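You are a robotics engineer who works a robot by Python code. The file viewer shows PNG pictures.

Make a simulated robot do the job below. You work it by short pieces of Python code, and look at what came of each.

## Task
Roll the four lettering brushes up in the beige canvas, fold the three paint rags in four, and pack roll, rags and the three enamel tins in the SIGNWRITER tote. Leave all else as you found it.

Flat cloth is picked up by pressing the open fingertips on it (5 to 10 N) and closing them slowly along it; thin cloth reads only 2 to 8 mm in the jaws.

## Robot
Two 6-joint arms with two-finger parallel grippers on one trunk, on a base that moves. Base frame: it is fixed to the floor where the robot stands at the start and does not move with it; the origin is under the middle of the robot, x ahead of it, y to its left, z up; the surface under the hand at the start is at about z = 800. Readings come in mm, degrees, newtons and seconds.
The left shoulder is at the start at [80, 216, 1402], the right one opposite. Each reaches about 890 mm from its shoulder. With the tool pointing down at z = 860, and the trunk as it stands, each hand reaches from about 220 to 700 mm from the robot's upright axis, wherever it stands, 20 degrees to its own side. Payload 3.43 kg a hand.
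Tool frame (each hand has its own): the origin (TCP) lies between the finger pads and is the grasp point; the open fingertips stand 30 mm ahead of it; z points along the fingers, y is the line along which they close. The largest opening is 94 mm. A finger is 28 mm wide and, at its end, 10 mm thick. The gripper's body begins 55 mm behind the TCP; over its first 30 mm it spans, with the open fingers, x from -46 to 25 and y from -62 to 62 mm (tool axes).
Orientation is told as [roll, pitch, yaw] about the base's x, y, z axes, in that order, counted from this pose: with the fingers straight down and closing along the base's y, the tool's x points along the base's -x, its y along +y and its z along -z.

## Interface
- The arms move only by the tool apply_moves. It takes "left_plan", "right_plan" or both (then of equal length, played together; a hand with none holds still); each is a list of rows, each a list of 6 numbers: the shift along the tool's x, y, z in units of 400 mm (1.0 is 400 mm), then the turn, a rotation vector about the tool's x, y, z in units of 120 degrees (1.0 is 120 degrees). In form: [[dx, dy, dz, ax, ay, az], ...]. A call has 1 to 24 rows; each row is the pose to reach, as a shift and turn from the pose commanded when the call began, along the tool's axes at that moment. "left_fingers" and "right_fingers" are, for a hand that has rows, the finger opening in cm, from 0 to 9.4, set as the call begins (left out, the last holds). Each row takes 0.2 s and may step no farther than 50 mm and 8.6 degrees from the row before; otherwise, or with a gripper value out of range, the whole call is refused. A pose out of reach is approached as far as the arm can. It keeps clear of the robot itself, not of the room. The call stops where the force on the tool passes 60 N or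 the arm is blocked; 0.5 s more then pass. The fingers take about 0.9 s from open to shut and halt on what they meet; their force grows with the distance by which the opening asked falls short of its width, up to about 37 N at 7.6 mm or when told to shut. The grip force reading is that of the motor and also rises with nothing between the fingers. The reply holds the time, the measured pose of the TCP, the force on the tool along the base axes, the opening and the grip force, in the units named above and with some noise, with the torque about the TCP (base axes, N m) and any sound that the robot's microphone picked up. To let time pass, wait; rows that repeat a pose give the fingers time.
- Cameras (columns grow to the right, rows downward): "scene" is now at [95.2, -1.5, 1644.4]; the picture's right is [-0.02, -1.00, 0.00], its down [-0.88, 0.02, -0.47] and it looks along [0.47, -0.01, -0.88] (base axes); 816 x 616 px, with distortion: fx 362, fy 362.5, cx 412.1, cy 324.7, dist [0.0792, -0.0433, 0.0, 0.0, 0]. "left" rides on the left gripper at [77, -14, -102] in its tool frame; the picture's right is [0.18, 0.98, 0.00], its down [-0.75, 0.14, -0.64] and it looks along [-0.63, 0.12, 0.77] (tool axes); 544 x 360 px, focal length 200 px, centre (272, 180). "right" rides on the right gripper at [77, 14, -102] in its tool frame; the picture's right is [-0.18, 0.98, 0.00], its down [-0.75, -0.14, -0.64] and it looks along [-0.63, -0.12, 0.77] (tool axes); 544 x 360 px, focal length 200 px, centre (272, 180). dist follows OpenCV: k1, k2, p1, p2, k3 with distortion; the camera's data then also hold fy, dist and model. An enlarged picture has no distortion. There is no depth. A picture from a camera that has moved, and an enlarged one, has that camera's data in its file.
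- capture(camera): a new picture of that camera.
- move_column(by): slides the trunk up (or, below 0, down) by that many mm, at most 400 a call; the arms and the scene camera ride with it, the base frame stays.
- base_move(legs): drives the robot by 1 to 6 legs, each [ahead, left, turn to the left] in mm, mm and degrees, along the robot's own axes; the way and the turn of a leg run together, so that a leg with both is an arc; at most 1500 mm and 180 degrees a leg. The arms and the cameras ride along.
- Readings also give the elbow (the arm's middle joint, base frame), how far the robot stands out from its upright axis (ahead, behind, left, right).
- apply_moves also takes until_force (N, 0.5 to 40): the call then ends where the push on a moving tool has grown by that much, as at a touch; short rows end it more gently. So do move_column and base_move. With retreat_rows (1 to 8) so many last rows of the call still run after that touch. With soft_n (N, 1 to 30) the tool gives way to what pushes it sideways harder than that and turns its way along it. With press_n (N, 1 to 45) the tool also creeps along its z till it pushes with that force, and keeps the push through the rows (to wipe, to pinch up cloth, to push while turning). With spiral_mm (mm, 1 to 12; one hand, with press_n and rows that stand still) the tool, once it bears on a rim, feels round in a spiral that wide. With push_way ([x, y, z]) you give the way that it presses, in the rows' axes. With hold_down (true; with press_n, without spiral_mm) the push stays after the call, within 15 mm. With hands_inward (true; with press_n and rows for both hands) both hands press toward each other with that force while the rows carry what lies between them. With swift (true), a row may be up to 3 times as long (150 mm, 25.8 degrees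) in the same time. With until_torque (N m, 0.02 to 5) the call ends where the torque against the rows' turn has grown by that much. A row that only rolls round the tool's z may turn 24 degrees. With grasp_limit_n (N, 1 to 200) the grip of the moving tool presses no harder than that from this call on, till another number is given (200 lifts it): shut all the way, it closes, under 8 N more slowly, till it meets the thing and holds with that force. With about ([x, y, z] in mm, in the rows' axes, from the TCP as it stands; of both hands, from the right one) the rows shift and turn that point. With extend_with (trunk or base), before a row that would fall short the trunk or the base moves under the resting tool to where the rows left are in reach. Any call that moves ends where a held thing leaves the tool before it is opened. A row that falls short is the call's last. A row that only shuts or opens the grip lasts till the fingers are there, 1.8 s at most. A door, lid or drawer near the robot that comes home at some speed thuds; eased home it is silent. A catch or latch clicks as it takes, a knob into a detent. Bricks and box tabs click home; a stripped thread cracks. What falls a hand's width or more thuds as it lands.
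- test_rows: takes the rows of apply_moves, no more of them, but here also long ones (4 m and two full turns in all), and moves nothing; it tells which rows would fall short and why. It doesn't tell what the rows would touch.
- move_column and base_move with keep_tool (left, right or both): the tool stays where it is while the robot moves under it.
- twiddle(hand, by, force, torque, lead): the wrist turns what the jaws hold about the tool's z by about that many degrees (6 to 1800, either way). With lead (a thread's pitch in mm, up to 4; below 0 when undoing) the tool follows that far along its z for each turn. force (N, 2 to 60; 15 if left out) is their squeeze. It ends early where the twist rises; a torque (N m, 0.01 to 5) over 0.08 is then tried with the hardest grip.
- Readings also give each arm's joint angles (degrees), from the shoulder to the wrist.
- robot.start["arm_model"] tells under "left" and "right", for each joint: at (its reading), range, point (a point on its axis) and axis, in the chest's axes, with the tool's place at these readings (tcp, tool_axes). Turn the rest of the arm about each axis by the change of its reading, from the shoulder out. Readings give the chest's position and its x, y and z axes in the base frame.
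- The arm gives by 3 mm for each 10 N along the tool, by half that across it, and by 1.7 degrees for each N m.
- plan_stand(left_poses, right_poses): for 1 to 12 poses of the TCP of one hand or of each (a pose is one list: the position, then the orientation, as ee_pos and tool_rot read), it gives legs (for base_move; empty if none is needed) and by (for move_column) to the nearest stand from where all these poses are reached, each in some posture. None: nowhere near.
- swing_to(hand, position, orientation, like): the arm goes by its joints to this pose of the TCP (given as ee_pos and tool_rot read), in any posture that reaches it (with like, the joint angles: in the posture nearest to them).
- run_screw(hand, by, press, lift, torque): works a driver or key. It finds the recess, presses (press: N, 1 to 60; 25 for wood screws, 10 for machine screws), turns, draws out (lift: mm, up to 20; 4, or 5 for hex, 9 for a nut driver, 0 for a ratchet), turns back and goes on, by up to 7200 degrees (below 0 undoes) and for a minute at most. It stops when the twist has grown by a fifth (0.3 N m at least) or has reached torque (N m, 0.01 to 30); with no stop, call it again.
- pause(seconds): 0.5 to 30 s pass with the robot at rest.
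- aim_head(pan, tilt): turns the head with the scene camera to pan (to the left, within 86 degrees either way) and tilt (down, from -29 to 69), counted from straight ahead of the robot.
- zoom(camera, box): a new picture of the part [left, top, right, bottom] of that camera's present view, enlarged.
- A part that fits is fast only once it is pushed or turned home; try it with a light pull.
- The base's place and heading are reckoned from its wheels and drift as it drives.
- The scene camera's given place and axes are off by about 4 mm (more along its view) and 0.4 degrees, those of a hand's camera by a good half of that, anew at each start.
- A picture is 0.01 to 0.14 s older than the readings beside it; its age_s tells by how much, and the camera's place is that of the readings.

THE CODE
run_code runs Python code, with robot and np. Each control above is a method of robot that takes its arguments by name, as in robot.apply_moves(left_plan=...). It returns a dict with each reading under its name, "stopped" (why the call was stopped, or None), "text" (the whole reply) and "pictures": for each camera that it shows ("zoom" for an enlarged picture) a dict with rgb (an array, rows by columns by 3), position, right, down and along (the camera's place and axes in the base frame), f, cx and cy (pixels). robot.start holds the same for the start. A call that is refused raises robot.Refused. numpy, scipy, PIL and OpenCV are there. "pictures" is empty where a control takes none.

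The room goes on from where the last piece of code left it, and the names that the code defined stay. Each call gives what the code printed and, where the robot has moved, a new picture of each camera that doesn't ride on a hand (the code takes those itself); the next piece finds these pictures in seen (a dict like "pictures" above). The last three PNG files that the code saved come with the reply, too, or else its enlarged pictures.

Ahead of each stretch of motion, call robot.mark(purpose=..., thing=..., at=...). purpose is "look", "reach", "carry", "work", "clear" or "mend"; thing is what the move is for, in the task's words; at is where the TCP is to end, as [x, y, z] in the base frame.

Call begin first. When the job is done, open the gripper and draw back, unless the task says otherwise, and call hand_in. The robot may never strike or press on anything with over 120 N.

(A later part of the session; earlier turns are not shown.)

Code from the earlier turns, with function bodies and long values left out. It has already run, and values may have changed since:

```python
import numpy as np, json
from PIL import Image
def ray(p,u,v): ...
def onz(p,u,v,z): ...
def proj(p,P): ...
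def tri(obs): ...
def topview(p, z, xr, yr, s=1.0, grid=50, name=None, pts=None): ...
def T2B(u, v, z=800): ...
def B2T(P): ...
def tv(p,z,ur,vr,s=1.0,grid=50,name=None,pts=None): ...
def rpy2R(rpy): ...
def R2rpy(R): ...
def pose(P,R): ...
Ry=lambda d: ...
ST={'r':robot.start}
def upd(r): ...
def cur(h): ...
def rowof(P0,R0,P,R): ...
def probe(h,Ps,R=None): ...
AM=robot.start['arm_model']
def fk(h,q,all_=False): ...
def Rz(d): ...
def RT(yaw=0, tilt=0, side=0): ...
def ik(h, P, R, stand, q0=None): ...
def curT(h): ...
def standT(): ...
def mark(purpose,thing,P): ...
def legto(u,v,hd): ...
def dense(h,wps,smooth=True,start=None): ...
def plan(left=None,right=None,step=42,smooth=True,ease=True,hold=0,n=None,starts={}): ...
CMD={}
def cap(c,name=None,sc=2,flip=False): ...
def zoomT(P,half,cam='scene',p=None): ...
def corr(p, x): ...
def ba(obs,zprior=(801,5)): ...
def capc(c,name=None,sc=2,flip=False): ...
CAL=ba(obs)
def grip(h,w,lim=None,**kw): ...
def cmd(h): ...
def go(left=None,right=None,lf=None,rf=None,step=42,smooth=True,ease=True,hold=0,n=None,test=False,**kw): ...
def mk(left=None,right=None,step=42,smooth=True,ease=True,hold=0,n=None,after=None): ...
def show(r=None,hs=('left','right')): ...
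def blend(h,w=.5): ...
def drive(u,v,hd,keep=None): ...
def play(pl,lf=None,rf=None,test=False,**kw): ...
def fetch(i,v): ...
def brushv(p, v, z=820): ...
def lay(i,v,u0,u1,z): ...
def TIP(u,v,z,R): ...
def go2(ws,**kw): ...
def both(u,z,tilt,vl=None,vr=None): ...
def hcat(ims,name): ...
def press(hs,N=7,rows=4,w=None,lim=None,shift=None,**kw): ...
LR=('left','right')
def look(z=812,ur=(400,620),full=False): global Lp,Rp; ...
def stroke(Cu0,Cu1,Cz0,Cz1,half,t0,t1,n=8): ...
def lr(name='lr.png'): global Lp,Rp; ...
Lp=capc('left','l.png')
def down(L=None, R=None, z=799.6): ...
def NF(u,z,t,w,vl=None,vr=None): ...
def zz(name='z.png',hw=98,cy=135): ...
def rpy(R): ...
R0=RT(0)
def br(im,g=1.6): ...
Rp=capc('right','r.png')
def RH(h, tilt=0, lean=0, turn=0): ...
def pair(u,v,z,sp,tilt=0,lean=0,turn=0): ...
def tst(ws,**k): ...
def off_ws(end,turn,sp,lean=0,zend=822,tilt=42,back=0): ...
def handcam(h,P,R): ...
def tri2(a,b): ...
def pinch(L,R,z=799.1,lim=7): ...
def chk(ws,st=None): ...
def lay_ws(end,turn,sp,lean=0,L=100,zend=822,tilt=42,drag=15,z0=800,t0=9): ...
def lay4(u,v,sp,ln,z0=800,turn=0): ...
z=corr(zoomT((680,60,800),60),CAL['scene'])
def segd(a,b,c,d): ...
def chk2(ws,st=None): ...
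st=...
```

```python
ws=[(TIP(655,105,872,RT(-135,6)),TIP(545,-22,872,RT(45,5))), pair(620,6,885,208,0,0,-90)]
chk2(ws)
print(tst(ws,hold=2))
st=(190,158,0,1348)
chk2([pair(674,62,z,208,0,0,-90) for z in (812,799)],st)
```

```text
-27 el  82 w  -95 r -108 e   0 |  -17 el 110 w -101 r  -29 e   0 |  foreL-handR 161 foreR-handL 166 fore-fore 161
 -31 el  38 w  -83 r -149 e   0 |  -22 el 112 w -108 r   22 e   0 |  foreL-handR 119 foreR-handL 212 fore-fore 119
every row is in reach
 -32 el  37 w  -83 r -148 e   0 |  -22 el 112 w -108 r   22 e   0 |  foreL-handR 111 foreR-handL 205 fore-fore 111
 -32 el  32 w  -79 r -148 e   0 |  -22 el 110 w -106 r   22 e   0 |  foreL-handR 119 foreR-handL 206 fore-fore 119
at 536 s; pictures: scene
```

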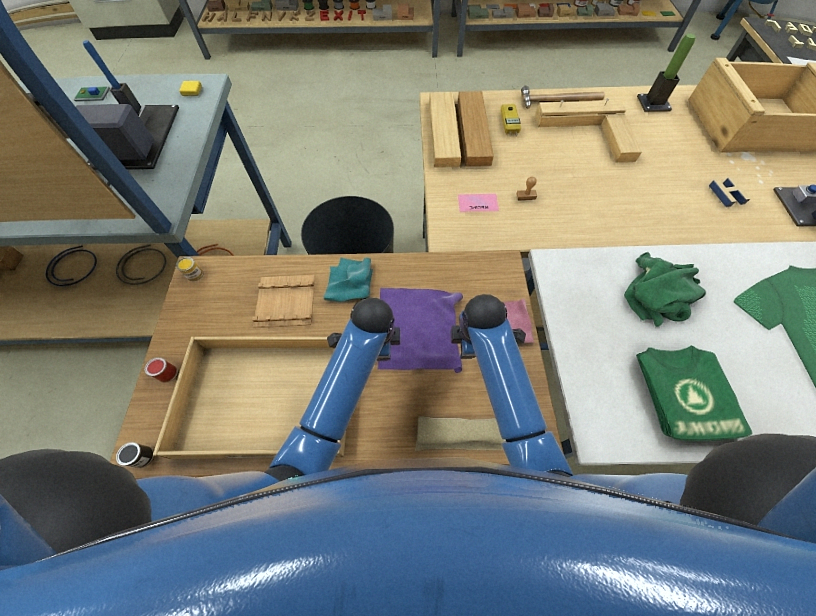

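```python
mark('reach','purple paint rag',(778,62,829))
go2(ws,lf=48,rf=48)
drive(190,158,0)
show()
lr('b.png')
tl=tv(Lp,801,(500,860),(-100,240),2.2,50); tr=tv(Rp,801,(500,860),(-100,240),2.2,50)
hcat([tl,tr],'a.png')
```

```text
left T [780.6  65.  913.2] z [-0.  0. -1.] y [ 0. -1. -0.] F [-1.5 -0.2  0.3] w 47.5 g 0.2 q [-31.6, 46.0, 0.0, 36.8, -0.2, -82.9, -148.2]
right T [571.9  64.8 913.8] z [ 0.  0. -1.] y [-0.  1.  0.] F [-0.9 -1.4 -0.6] w 48.4 g 0.1 q [-21.7, -4.5, 0.0, 112.5, 0.0, -107.8, 21.7]
t 540.9 stand [ 186.1  156.5    0.  1421. ]
['stops so far: 1']
at 541 s; pictures: scene, b.png, a.png
```

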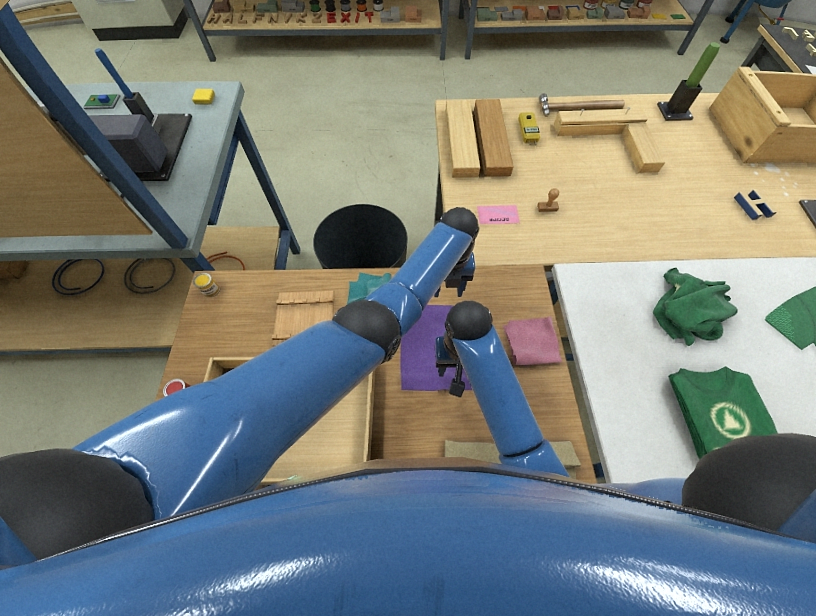

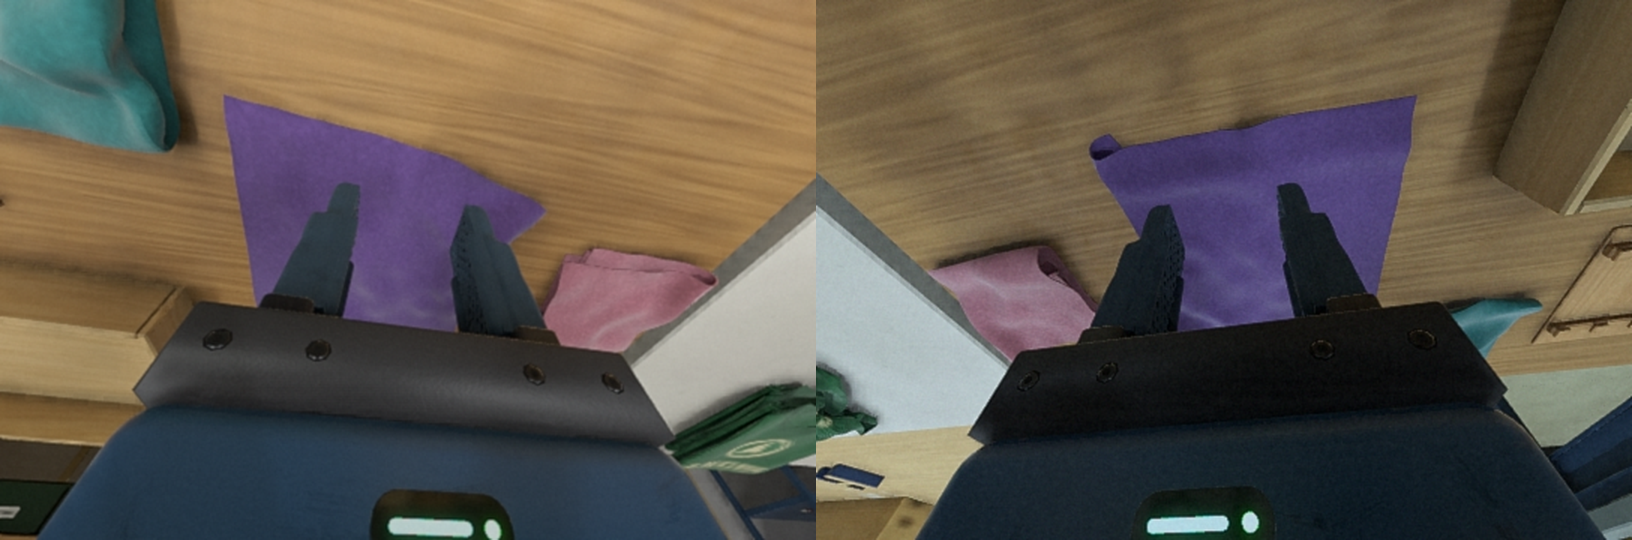

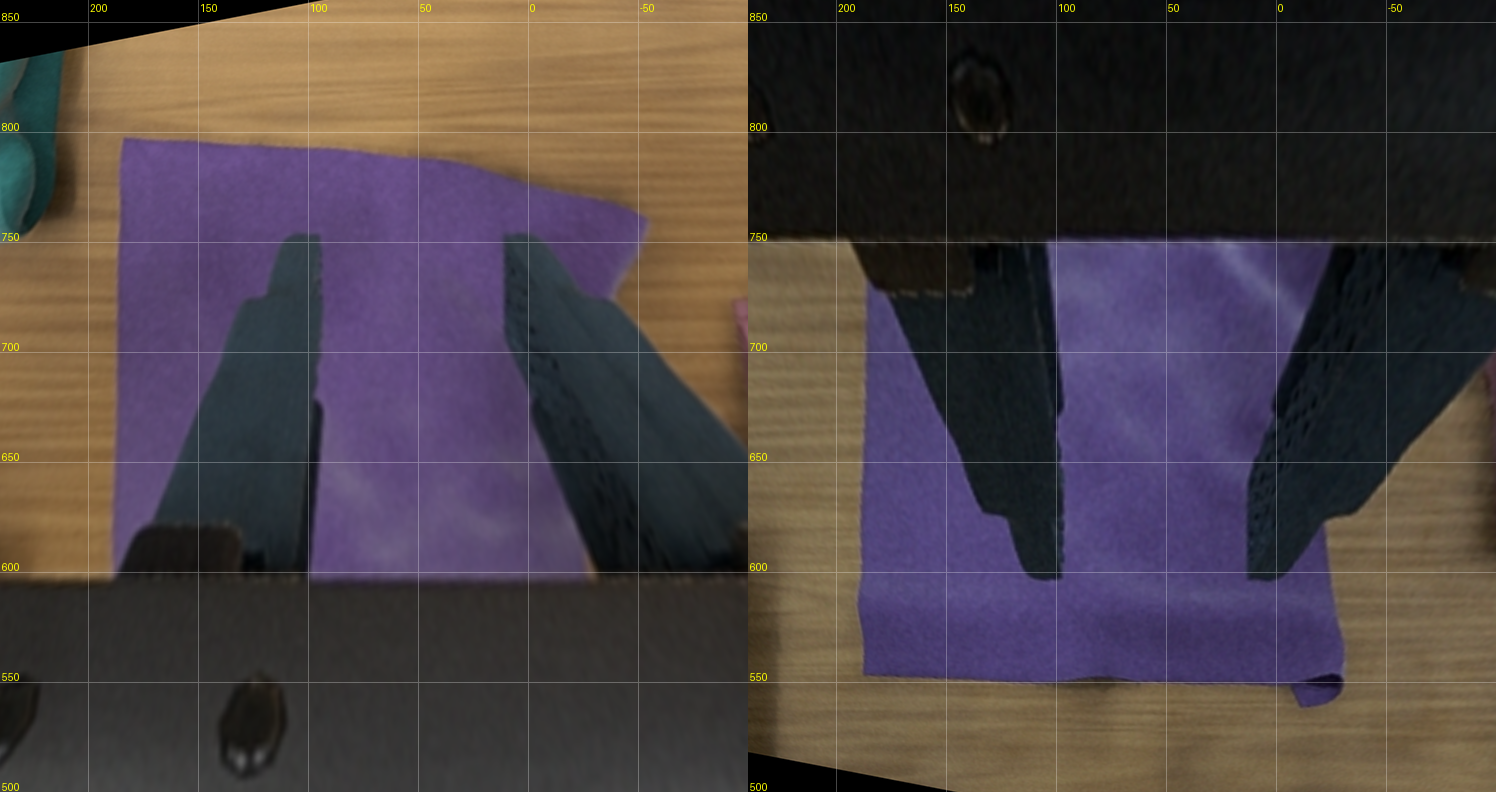

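```python
r=upd(robot.move_column(by=-68)); CMD.clear(); show()
Rl=RH('left',0,0,-90); Rr=RH('right',0,0,-90)
print(pinch((773,60.5,Rl),(566.5,63,Rr)))
lr('b.png')
```

```text
left T [778.4  62.8 846.6] z [-0.    0.01 -1.  ] y [ 0.   -1.   -0.01] F [-0.7  0.6  3.1] w 47.5 g 0.1 q [-31.7, 46.0, 0.0, 36.8, -0.2, -83.0, -148.2]
right T [569.9  62.7 846.8] z [ 0.  0. -1.] y [-0.  1.  0.] F [-0.8  0.1 -0.6] w 48.4 g 0.0 q [-21.7, -4.5, 0.0, 112.5, 0.0, -107.8, 21.7]
t 542.3 stand [ 185.7  156.2    0.  1353.2]
['stops so far: 1']
left T [772.8  60.1 831.5] z [ 0. -0. -1.] y [ 0. -1.  0.] F [0.2 1.  7.1] w 47.5 g 0.0 q [-32.0, 46.3, 0.0, 33.2, 0.1, -79.4, -147.9]
right T [566.2  63.1 831.6] z [ 0.01 -0.   -1.  ] y [ 0.  1. -0.] F [ 1.6 -1.9  4.7] w 48.4 g 0.0 q [-21.9, -5.4, 0.0, 110.5, -0.1, -104.9, 21.9]
t 543.3 stand [ 185.7  156.2    0.  1353.5]
['stops so far: 1']
left T [773.1  60.2 831.5] z [ 0.01 -0.   -1.  ] y [ 0. -1.  0.] F [-1.   2.   6.6] w 3.1 g 4.3 q [-32.0, 45.9, 0.0, 34.2, 0.1, -79.7, -147.9]
right T [566.7  63.6 831.5] z [ 0.  0. -1.] y [-0.  1.  0.] F [-1.6 -0.9  4.9] w 2.9 g 10.3 q [-21.9, -5.3, 0.0, 110.5, 0.1, -105.1, 22.0]
t 547.1 stand [ 185.7  156.2    0.  1353.2]
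['stops so far: 1']
(3.1, 2.9)
at 547 s; pictures: scene, b.png
```

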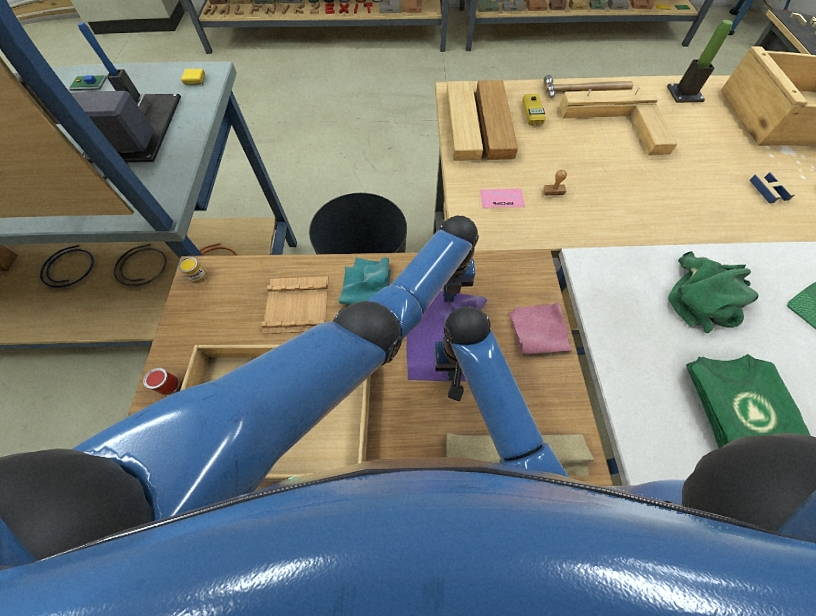

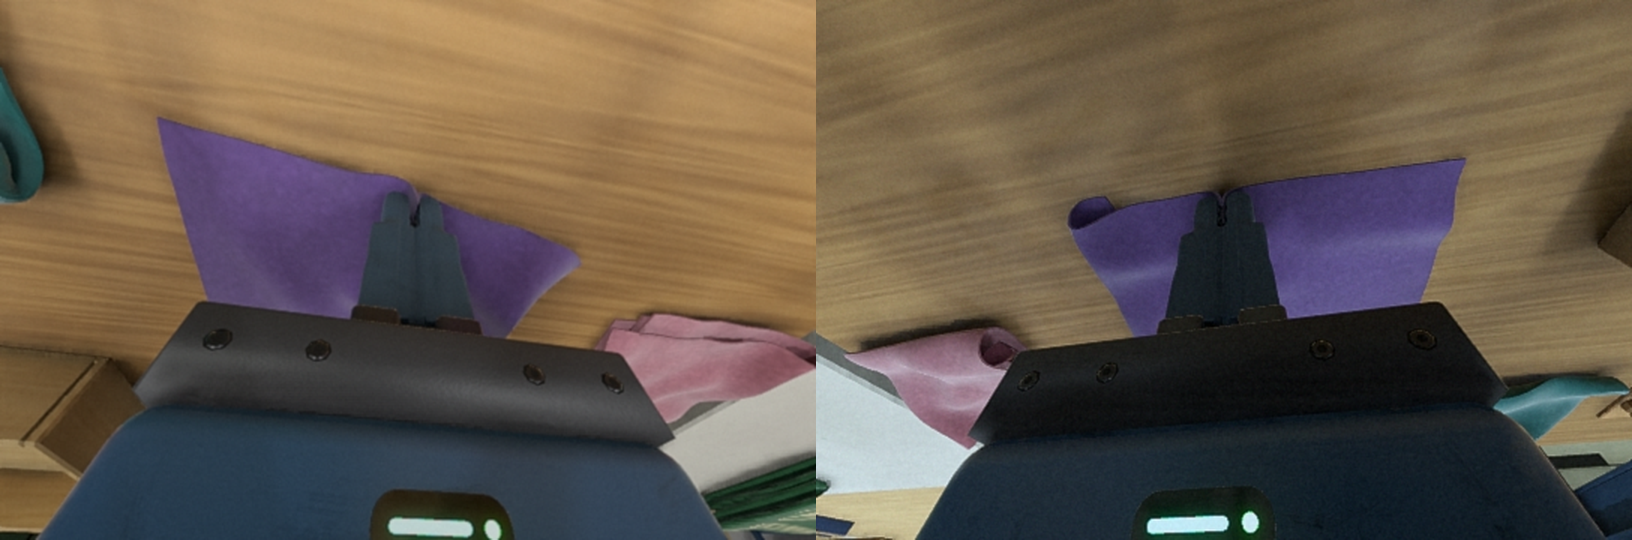

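```python
mark('work','purple paint rag',(773,66,950))
sp=208
go2([pair(670,64,812,sp,0,0,-90),pair(671,68,846,sp,0,0,-90)],lf=0,rf=0,grasp_limit_n=20,step=12)
lr('a.png')
r=upd(robot.move_column(by=72)); CMD.clear(); show()
lr('b.png')
```

```text
left T [775.   67.9 944.7] z [-0.  0. -1.] y [ 0. -1. -0.] F [-1.5  1.6  0.6] w 2.5 g 18.9 q [-31.4, 42.8, 0.0, 47.7, -0.1, -90.7, -148.5]
right T [566.5  68.2 944.6] z [ 0.  0. -1.] y [-0.  1.  0.] F [-0.6 -0.8  0.6] w 2.5 g 19.2 q [-22.8, -3.6, 0.0, 116.5, 0.1, -112.7, 22.8]
t 550.5 stand [ 185.7  156.2    0.  1424.6]
['stops so far: 1']
at 551 s; pictures: scene, a.png, b.png
```

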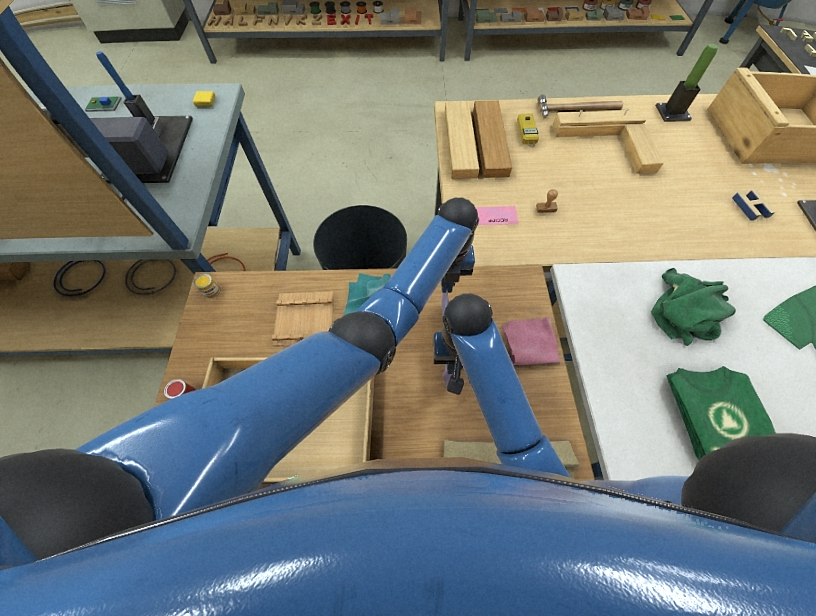

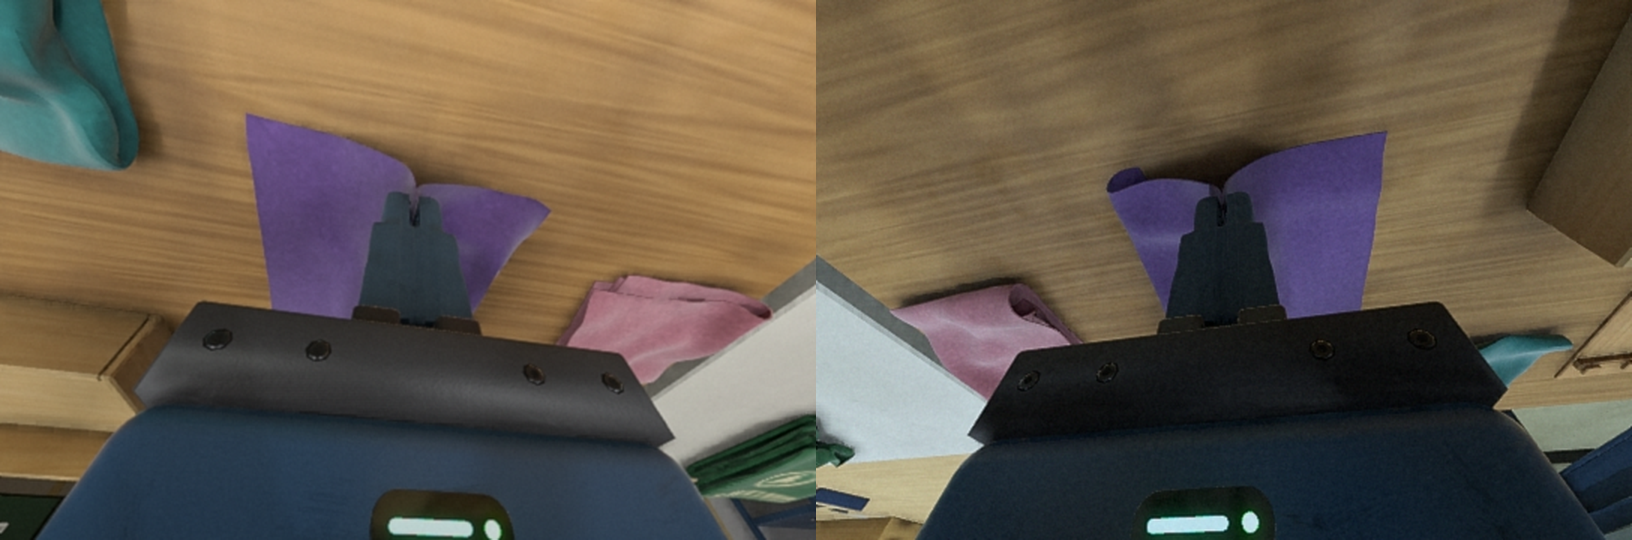

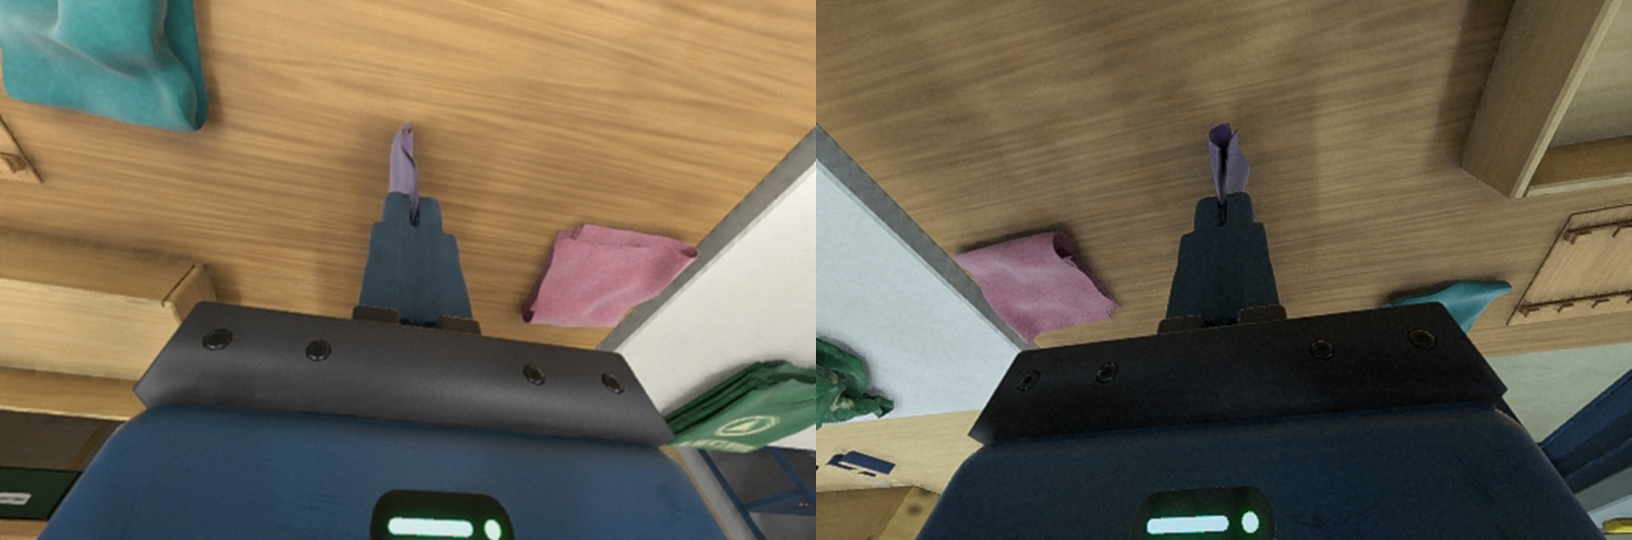

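```python
zz('z.png',50,112)
END=(672,108)
ws=lay_ws(END,-48,208,L=103)
chk2(ws+off_ws(END,-48,208,back=6))
for w in ws: print([np.round(p[0]+p[1][:,2]*30) for p in w])
```

```text
-26 el  39 w  -79 r -113 e   0 |   -4 el 105 w -107 r  -41 e   0 |  foreL-handR 191 foreR-handL 207 fore-fore 191
 -24 el  55 w  -76 r -115 e   0 |  -10 el 106 w  -99 r  -35 e   0 |  foreL-handR 188 foreR-handL 207 fore-fore 188
 -21 el  69 w  -71 r -119 e   0 |  -20 el 106 w  -92 r  -25 e   0 |  foreL-handR 182 foreR-handL 205 fore-fore 182
 -17 el  76 w  -61 r -126 e   0 |  -31 el 100 w  -87 r  -11 e   0 |  foreL-handR 176 foreR-handL 203 fore-fore 176
 -13 el  77 w  -53 r -135 e   0 |  -40 el  94 w  -87 r    0 e   0 |  foreL-handR 177 foreR-handL 215 fore-fore 177
 -12 el  78 w  -52 r -139 e   0 |  -44 el  91 w  -88 r    5 e   0 |  foreL-handR 166 foreR-handL 204 fore-fore 166
  -9 el  83 w  -55 r -140 e   0 |  -48 el  93 w  -92 r    7 e   0 |  foreL-handR 163 foreR-handL 205 fore-fore 163
 -10 el  92 w  -66 r -133 e   0 |  -48 el 101 w  -97 r    2 e   0 |  foreL-handR 160 foreR-handL 206 fore-fore 160
[array([839.,  78., 927.]), array([684., -61., 927.])]
[array([827.,  92., 903.]), array([672., -48., 903.])]
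[array([805., 116., 884.]), array([650., -23., 884.])]
[array([780., 143., 854.]), array([626.,   4., 854.])]
[array([762., 164., 832.]), array([607.,  25., 832.])]
[array([749., 178., 822.]), array([595.,  38., 822.])]
at 552 s; pictures: z.png
```

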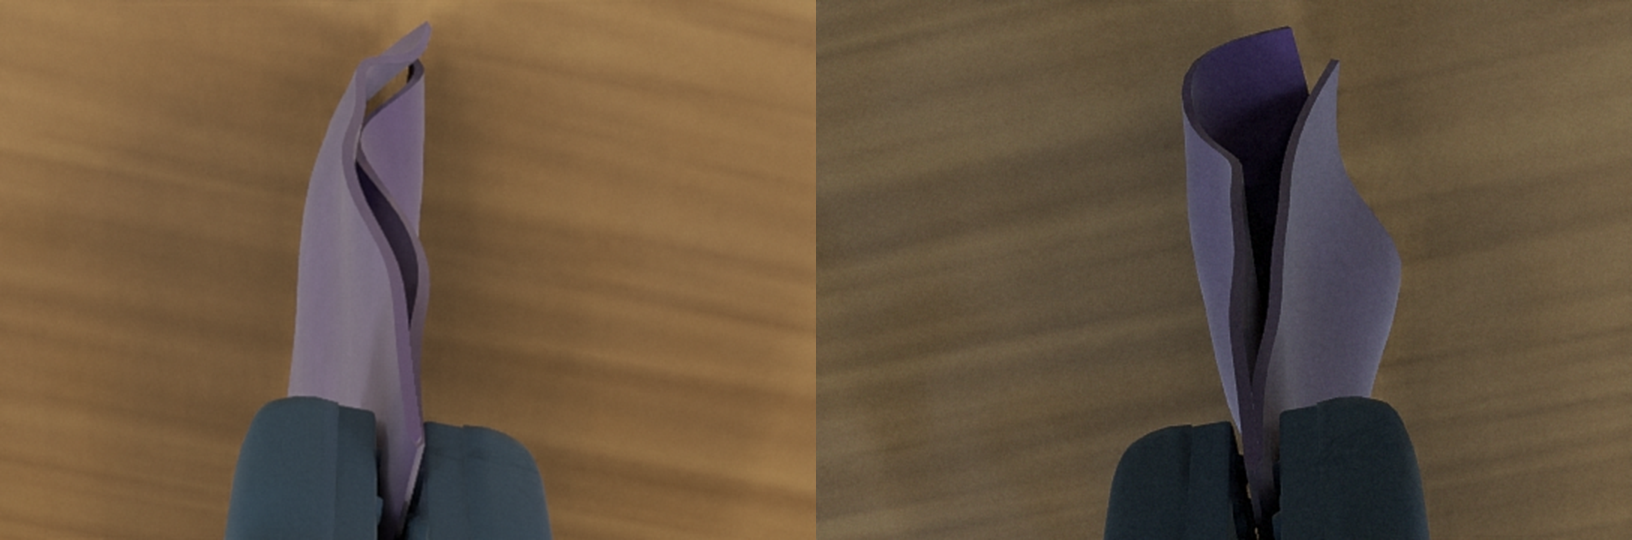

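```python
END=(668,98); TN=-52
ws=lay_ws(END,TN,208,L=103)
mid=pair(700,50,927,208,3,0,-76)
chk2([mid]+ws+off_ws(END,TN,208,back=6))
t=tst([mid]+ws[:1],hold=2); print(t)
if t.startswith('every'):
    mark('work','purple paint rag',ws[-1][0][0])
    go2([mid]+ws[:1],step=24)
    show()
    z=corr(zoomT((740,5,870),50),CAL['scene']); Image.fromarray(z['rgb']).save('a.png')
    zz('z.png',60,112)
```

```text
-28 el  44 w  -88 r -138 e   0 |  -16 el 114 w -115 r    1 e   0 |  foreL-handR 141 foreR-handL 207 fore-fore 141
 -28 el  36 w  -78 r -115 e   0 |   -3 el 107 w -108 r  -38 e   0 |  foreL-handR 185 foreR-handL 204 fore-fore 185
 -26 el  53 w  -75 r -117 e   0 |   -9 el 108 w -100 r  -33 e   0 |  foreL-handR 184 foreR-handL 205 fore-fore 184
 -22 el  67 w  -71 r -122 e   0 |  -20 el 107 w  -94 r  -22 e   0 |  foreL-handR 180 foreR-handL 208 fore-fore 180
 -18 el  73 w  -61 r -130 e   0 |  -32 el 101 w  -90 r   -8 e   0 |  foreL-handR 172 foreR-handL 208 fore-fore 172
 -14 el  74 w  -54 r -139 e   0 |  -40 el  94 w  -89 r    3 e   0 |  foreL-handR 171 foreR-handL 211 fore-fore 171
 -12 el  75 w  -53 r -142 e   0 |  -44 el  91 w  -90 r    8 e   0 |  foreL-handR 166 foreR-handL 211 fore-fore 166
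 -10 el  81 w  -56 r -143 e   0 |  -49 el  92 w  -95 r   10 e   0 |  foreL-handR 159 foreR-handL 209 fore-fore 159
 -10 el  90 w  -67 r -136 e   0 |  -48 el 101 w  -99 r    5 e   0 |  foreL-handR 161 foreR-handL 214 fore-fore 161
every row is in reach
left T [829.6  61.  957.1] z [ 0.09 -0.13 -0.99] y [ 0.61 -0.78  0.16] F [ 0.3 -0.9 -0.7] w 2.5 g 18.9 q [-28.1, 48.8, 0.0, 38.1, 4.0, -78.8, -114.6]
right T [665.9 -67.1 957.2] z [ 0.09 -0.13 -0.99] y [-0.61  0.78 -0.16] F [-1.1 -1.1  0.2] w 2.5 g 18.9 q [-2.3, 5.3, 0.0, 108.2, -7.8, -108.1, -38.6]
t 554.3 stand [ 185.7  156.2    0.  1424.6]
['stops so far: 1']
at 555 s; pictures: scene, a.png, z.png
```

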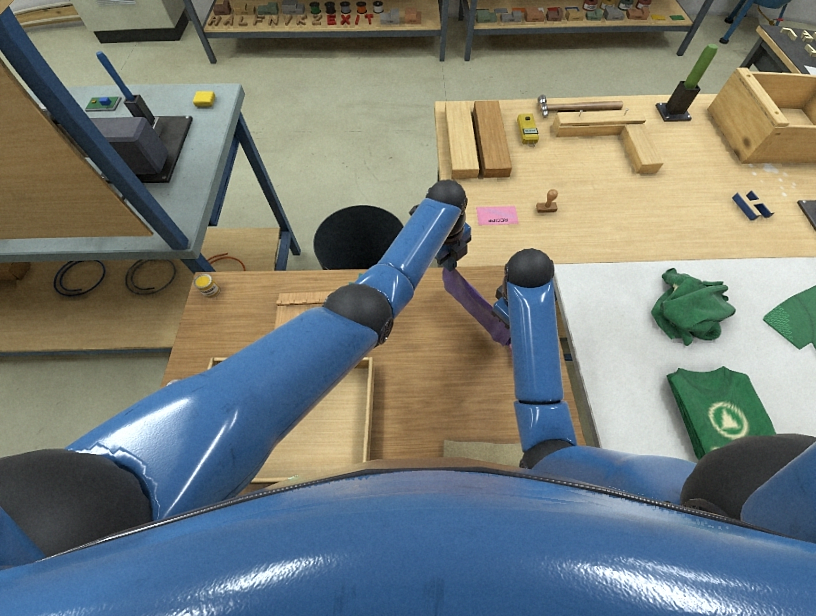

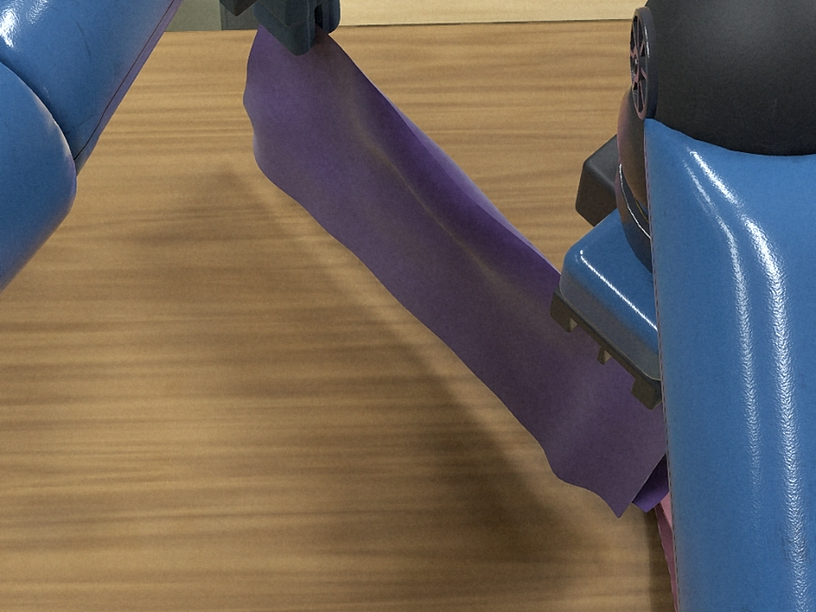

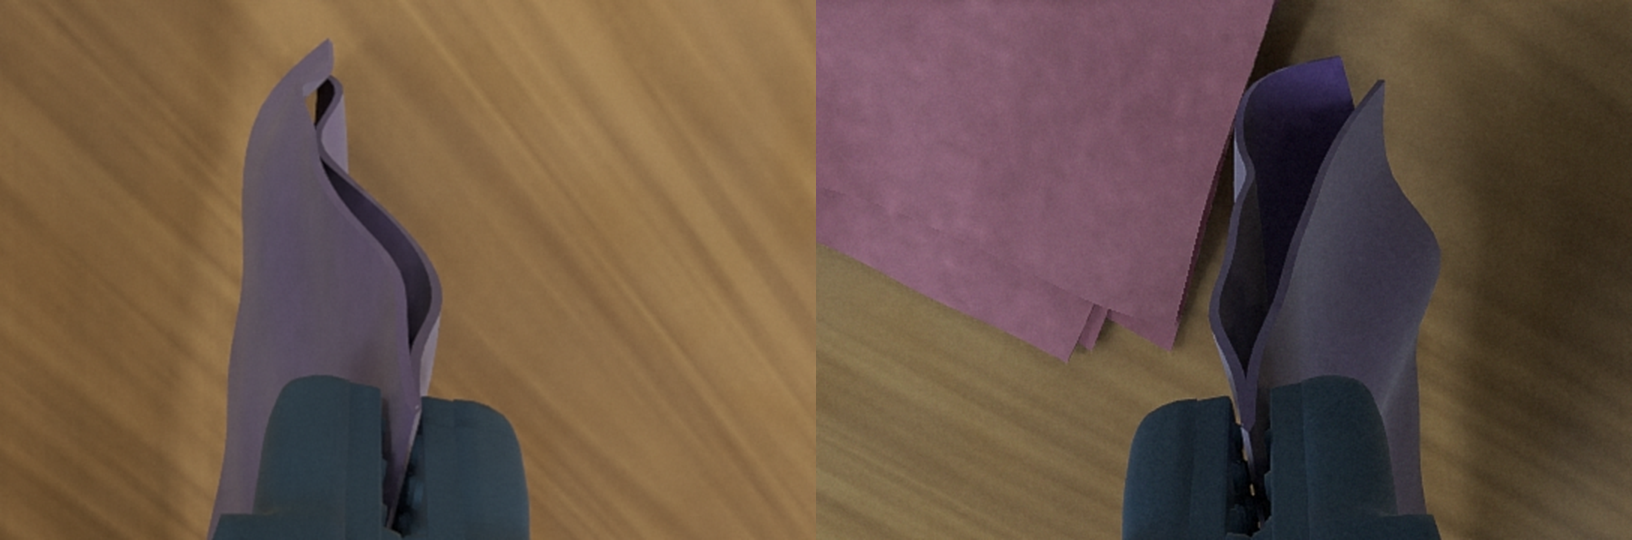

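```python
zl=robot.zoom(camera='left',box=[240,68,300,108])['pictures']['zoom']
Image.fromarray(br(zl['rgb'],1.3) if isinstance(br(zl['rgb'],1.3),np.ndarray) else np.array(br(zl['rgb'],1.3))).resize((1088,720),Image.LANCZOS).save('a.png')
lr('b.png')
```

```text
at 555 s; pictures: a.png, b.png
```

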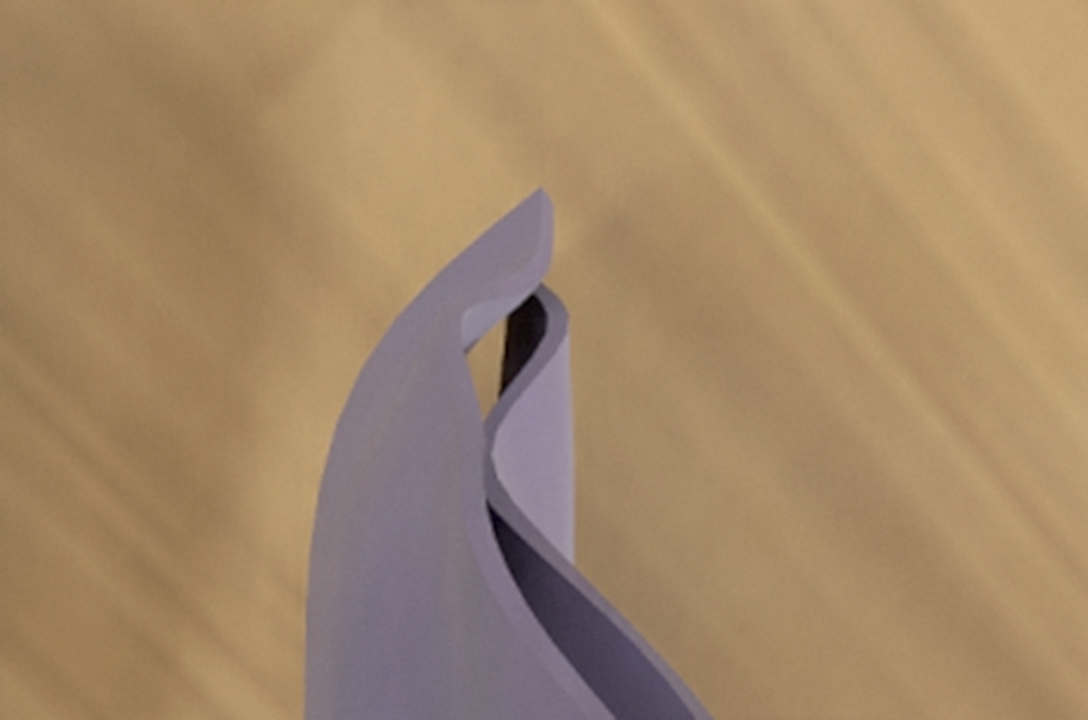

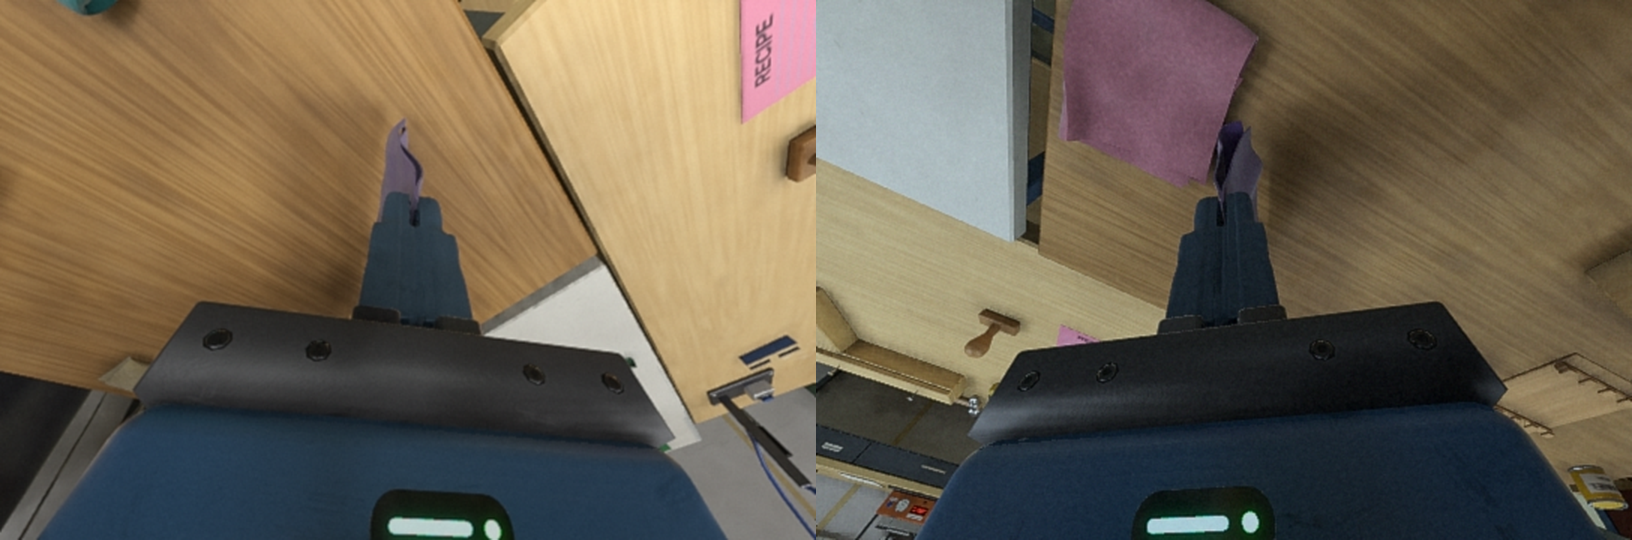

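```python
go2(ws[1:],step=20)
show()
z=corr(zoomT((700,60,800),60),CAL['scene'])
tv(z,802,(530,880),(-120,240),2.6,50,'a.png')
lr('b.png')
```

```text
left T [737.1 177.4 845.4] z [ 0.41 -0.53 -0.75] y [ 0.46 -0.59  0.67] F [-0.7 -0.1 -0.8] w 2.5 g 19.0 q [-13.2, 7.0, 0.0, 76.7, 31.3, -53.2, -141.0]
right T [573.2  50.2 844.4] z [ 0.41 -0.53 -0.74] y [-0.46  0.59 -0.67] F [ 0.  -1.4  1.7] w 2.5 g 18.9 q [-44.4, -6.8, 0.0, 92.1, -41.6, -90.9, 8.0]
t 557.9 stand [ 185.7  156.2    0.  1424.6]
['stops so far: 1']
at 558 s; pictures: scene, a.png, b.png
```

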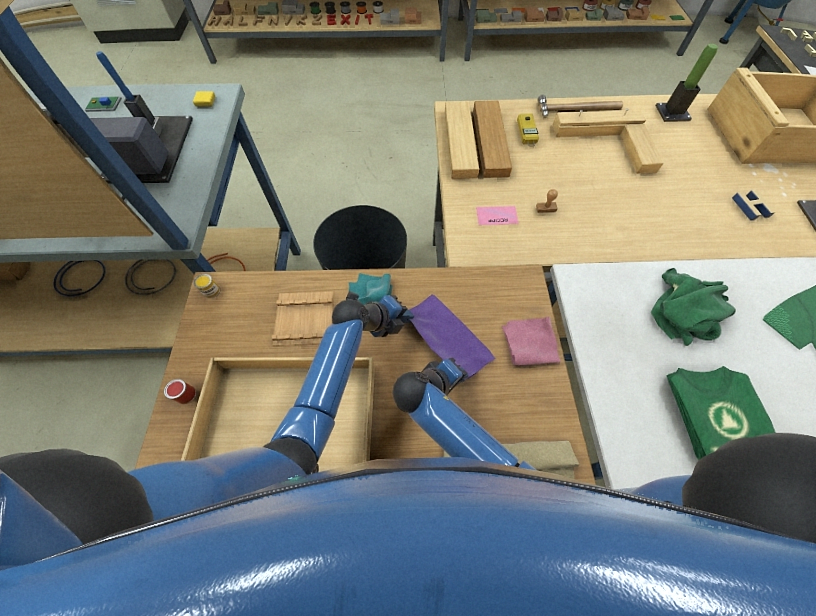

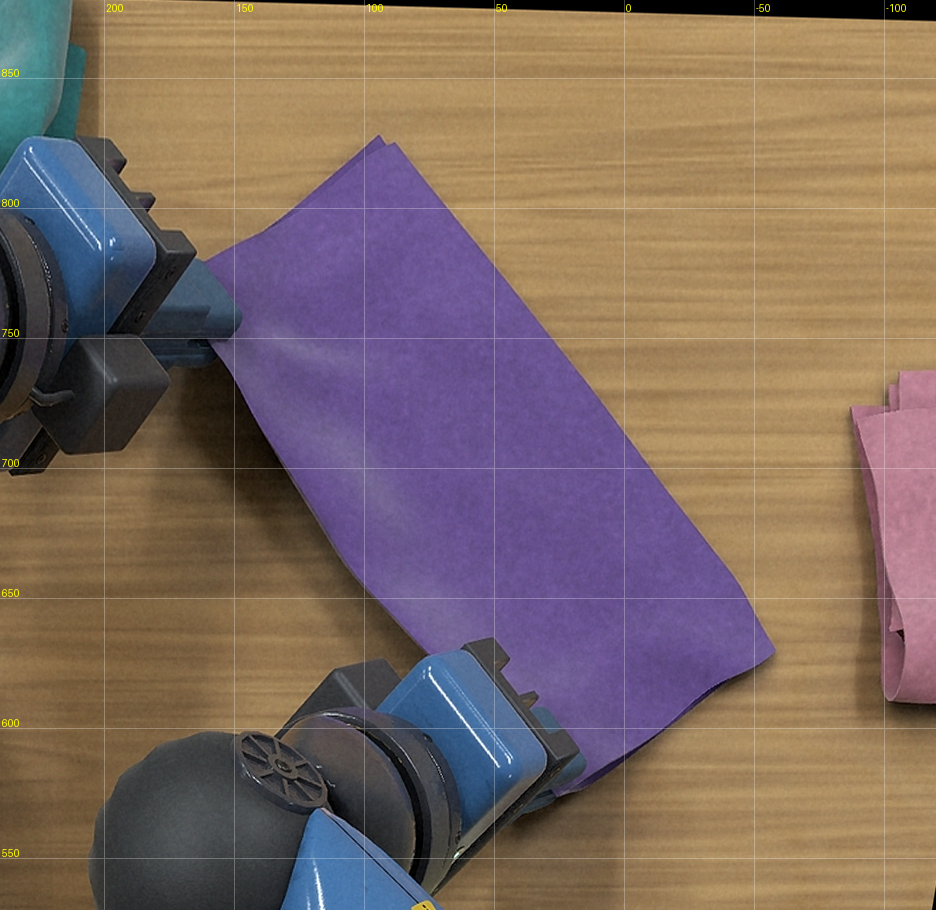

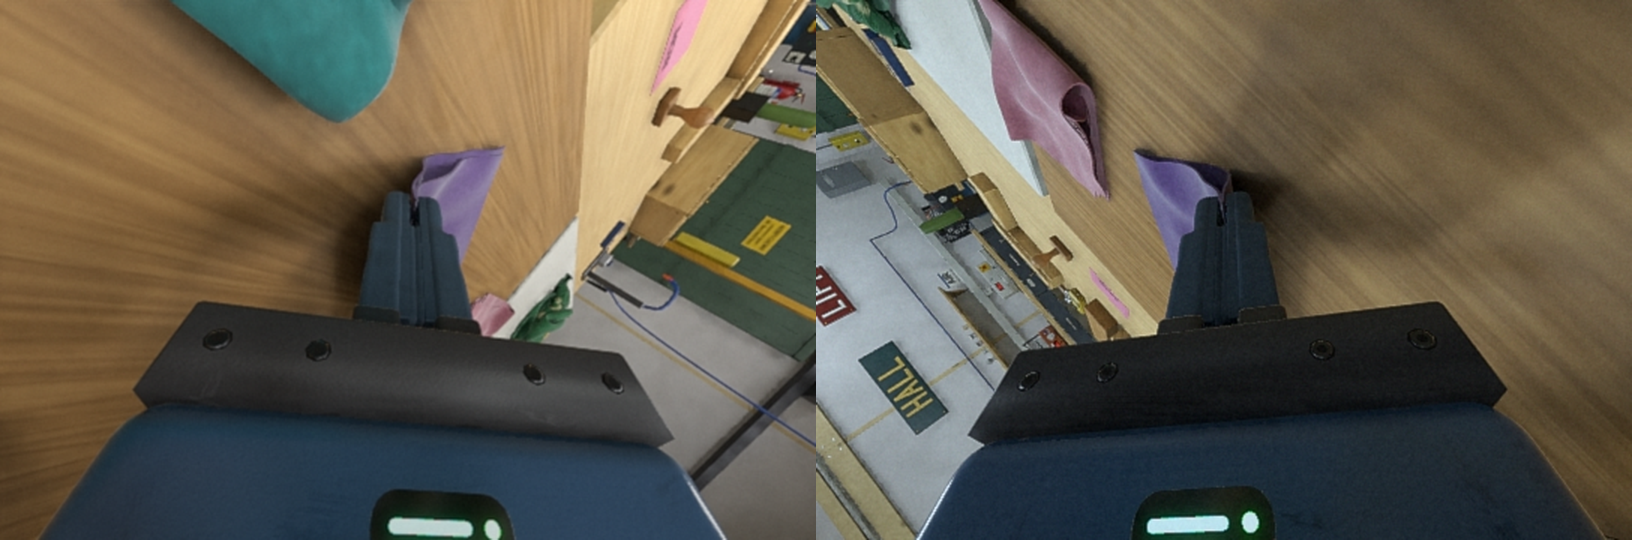

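```python
off=off_ws(END,TN,208,back=6)
mark('clear','purple paint rag',off[-1][0][0])
go([cmd('left')],[cmd('right')],lf=22,rf=22,n=1,hold=1,grasp_limit_n=200)
go2(off,step=18,ease=False)
show()
z=corr(zoomT((700,60,800),60),CAL['scene'])
tv(z,802,(530,880),(-120,240),2.6,50,'a.png')
lr('b.png')
```

```text
left T [714.2 208.1 881.5] z [ 0.36 -0.47 -0.81] y [ 0.5  -0.64  0.59] F [ 0.  -0.4  0.1] w 21.6 g 0.0 q [-11.0, 3.2, 0.0, 90.3, 25.0, -66.6, -135.5]
right T [550.6  79.5 882.3] z [ 0.36 -0.46 -0.81] y [-0.5   0.64 -0.59] F [ 0.3 -0.9  0.5] w 21.6 g 0.1 q [-48.2, -7.5, 0.0, 101.9, -35.9, -99.5, 5.4]
t 560.4 stand [ 185.7  156.2    0.  1424.6]
['stops so far: 1']
at 560 s; pictures: scene, a.png, b.png
```

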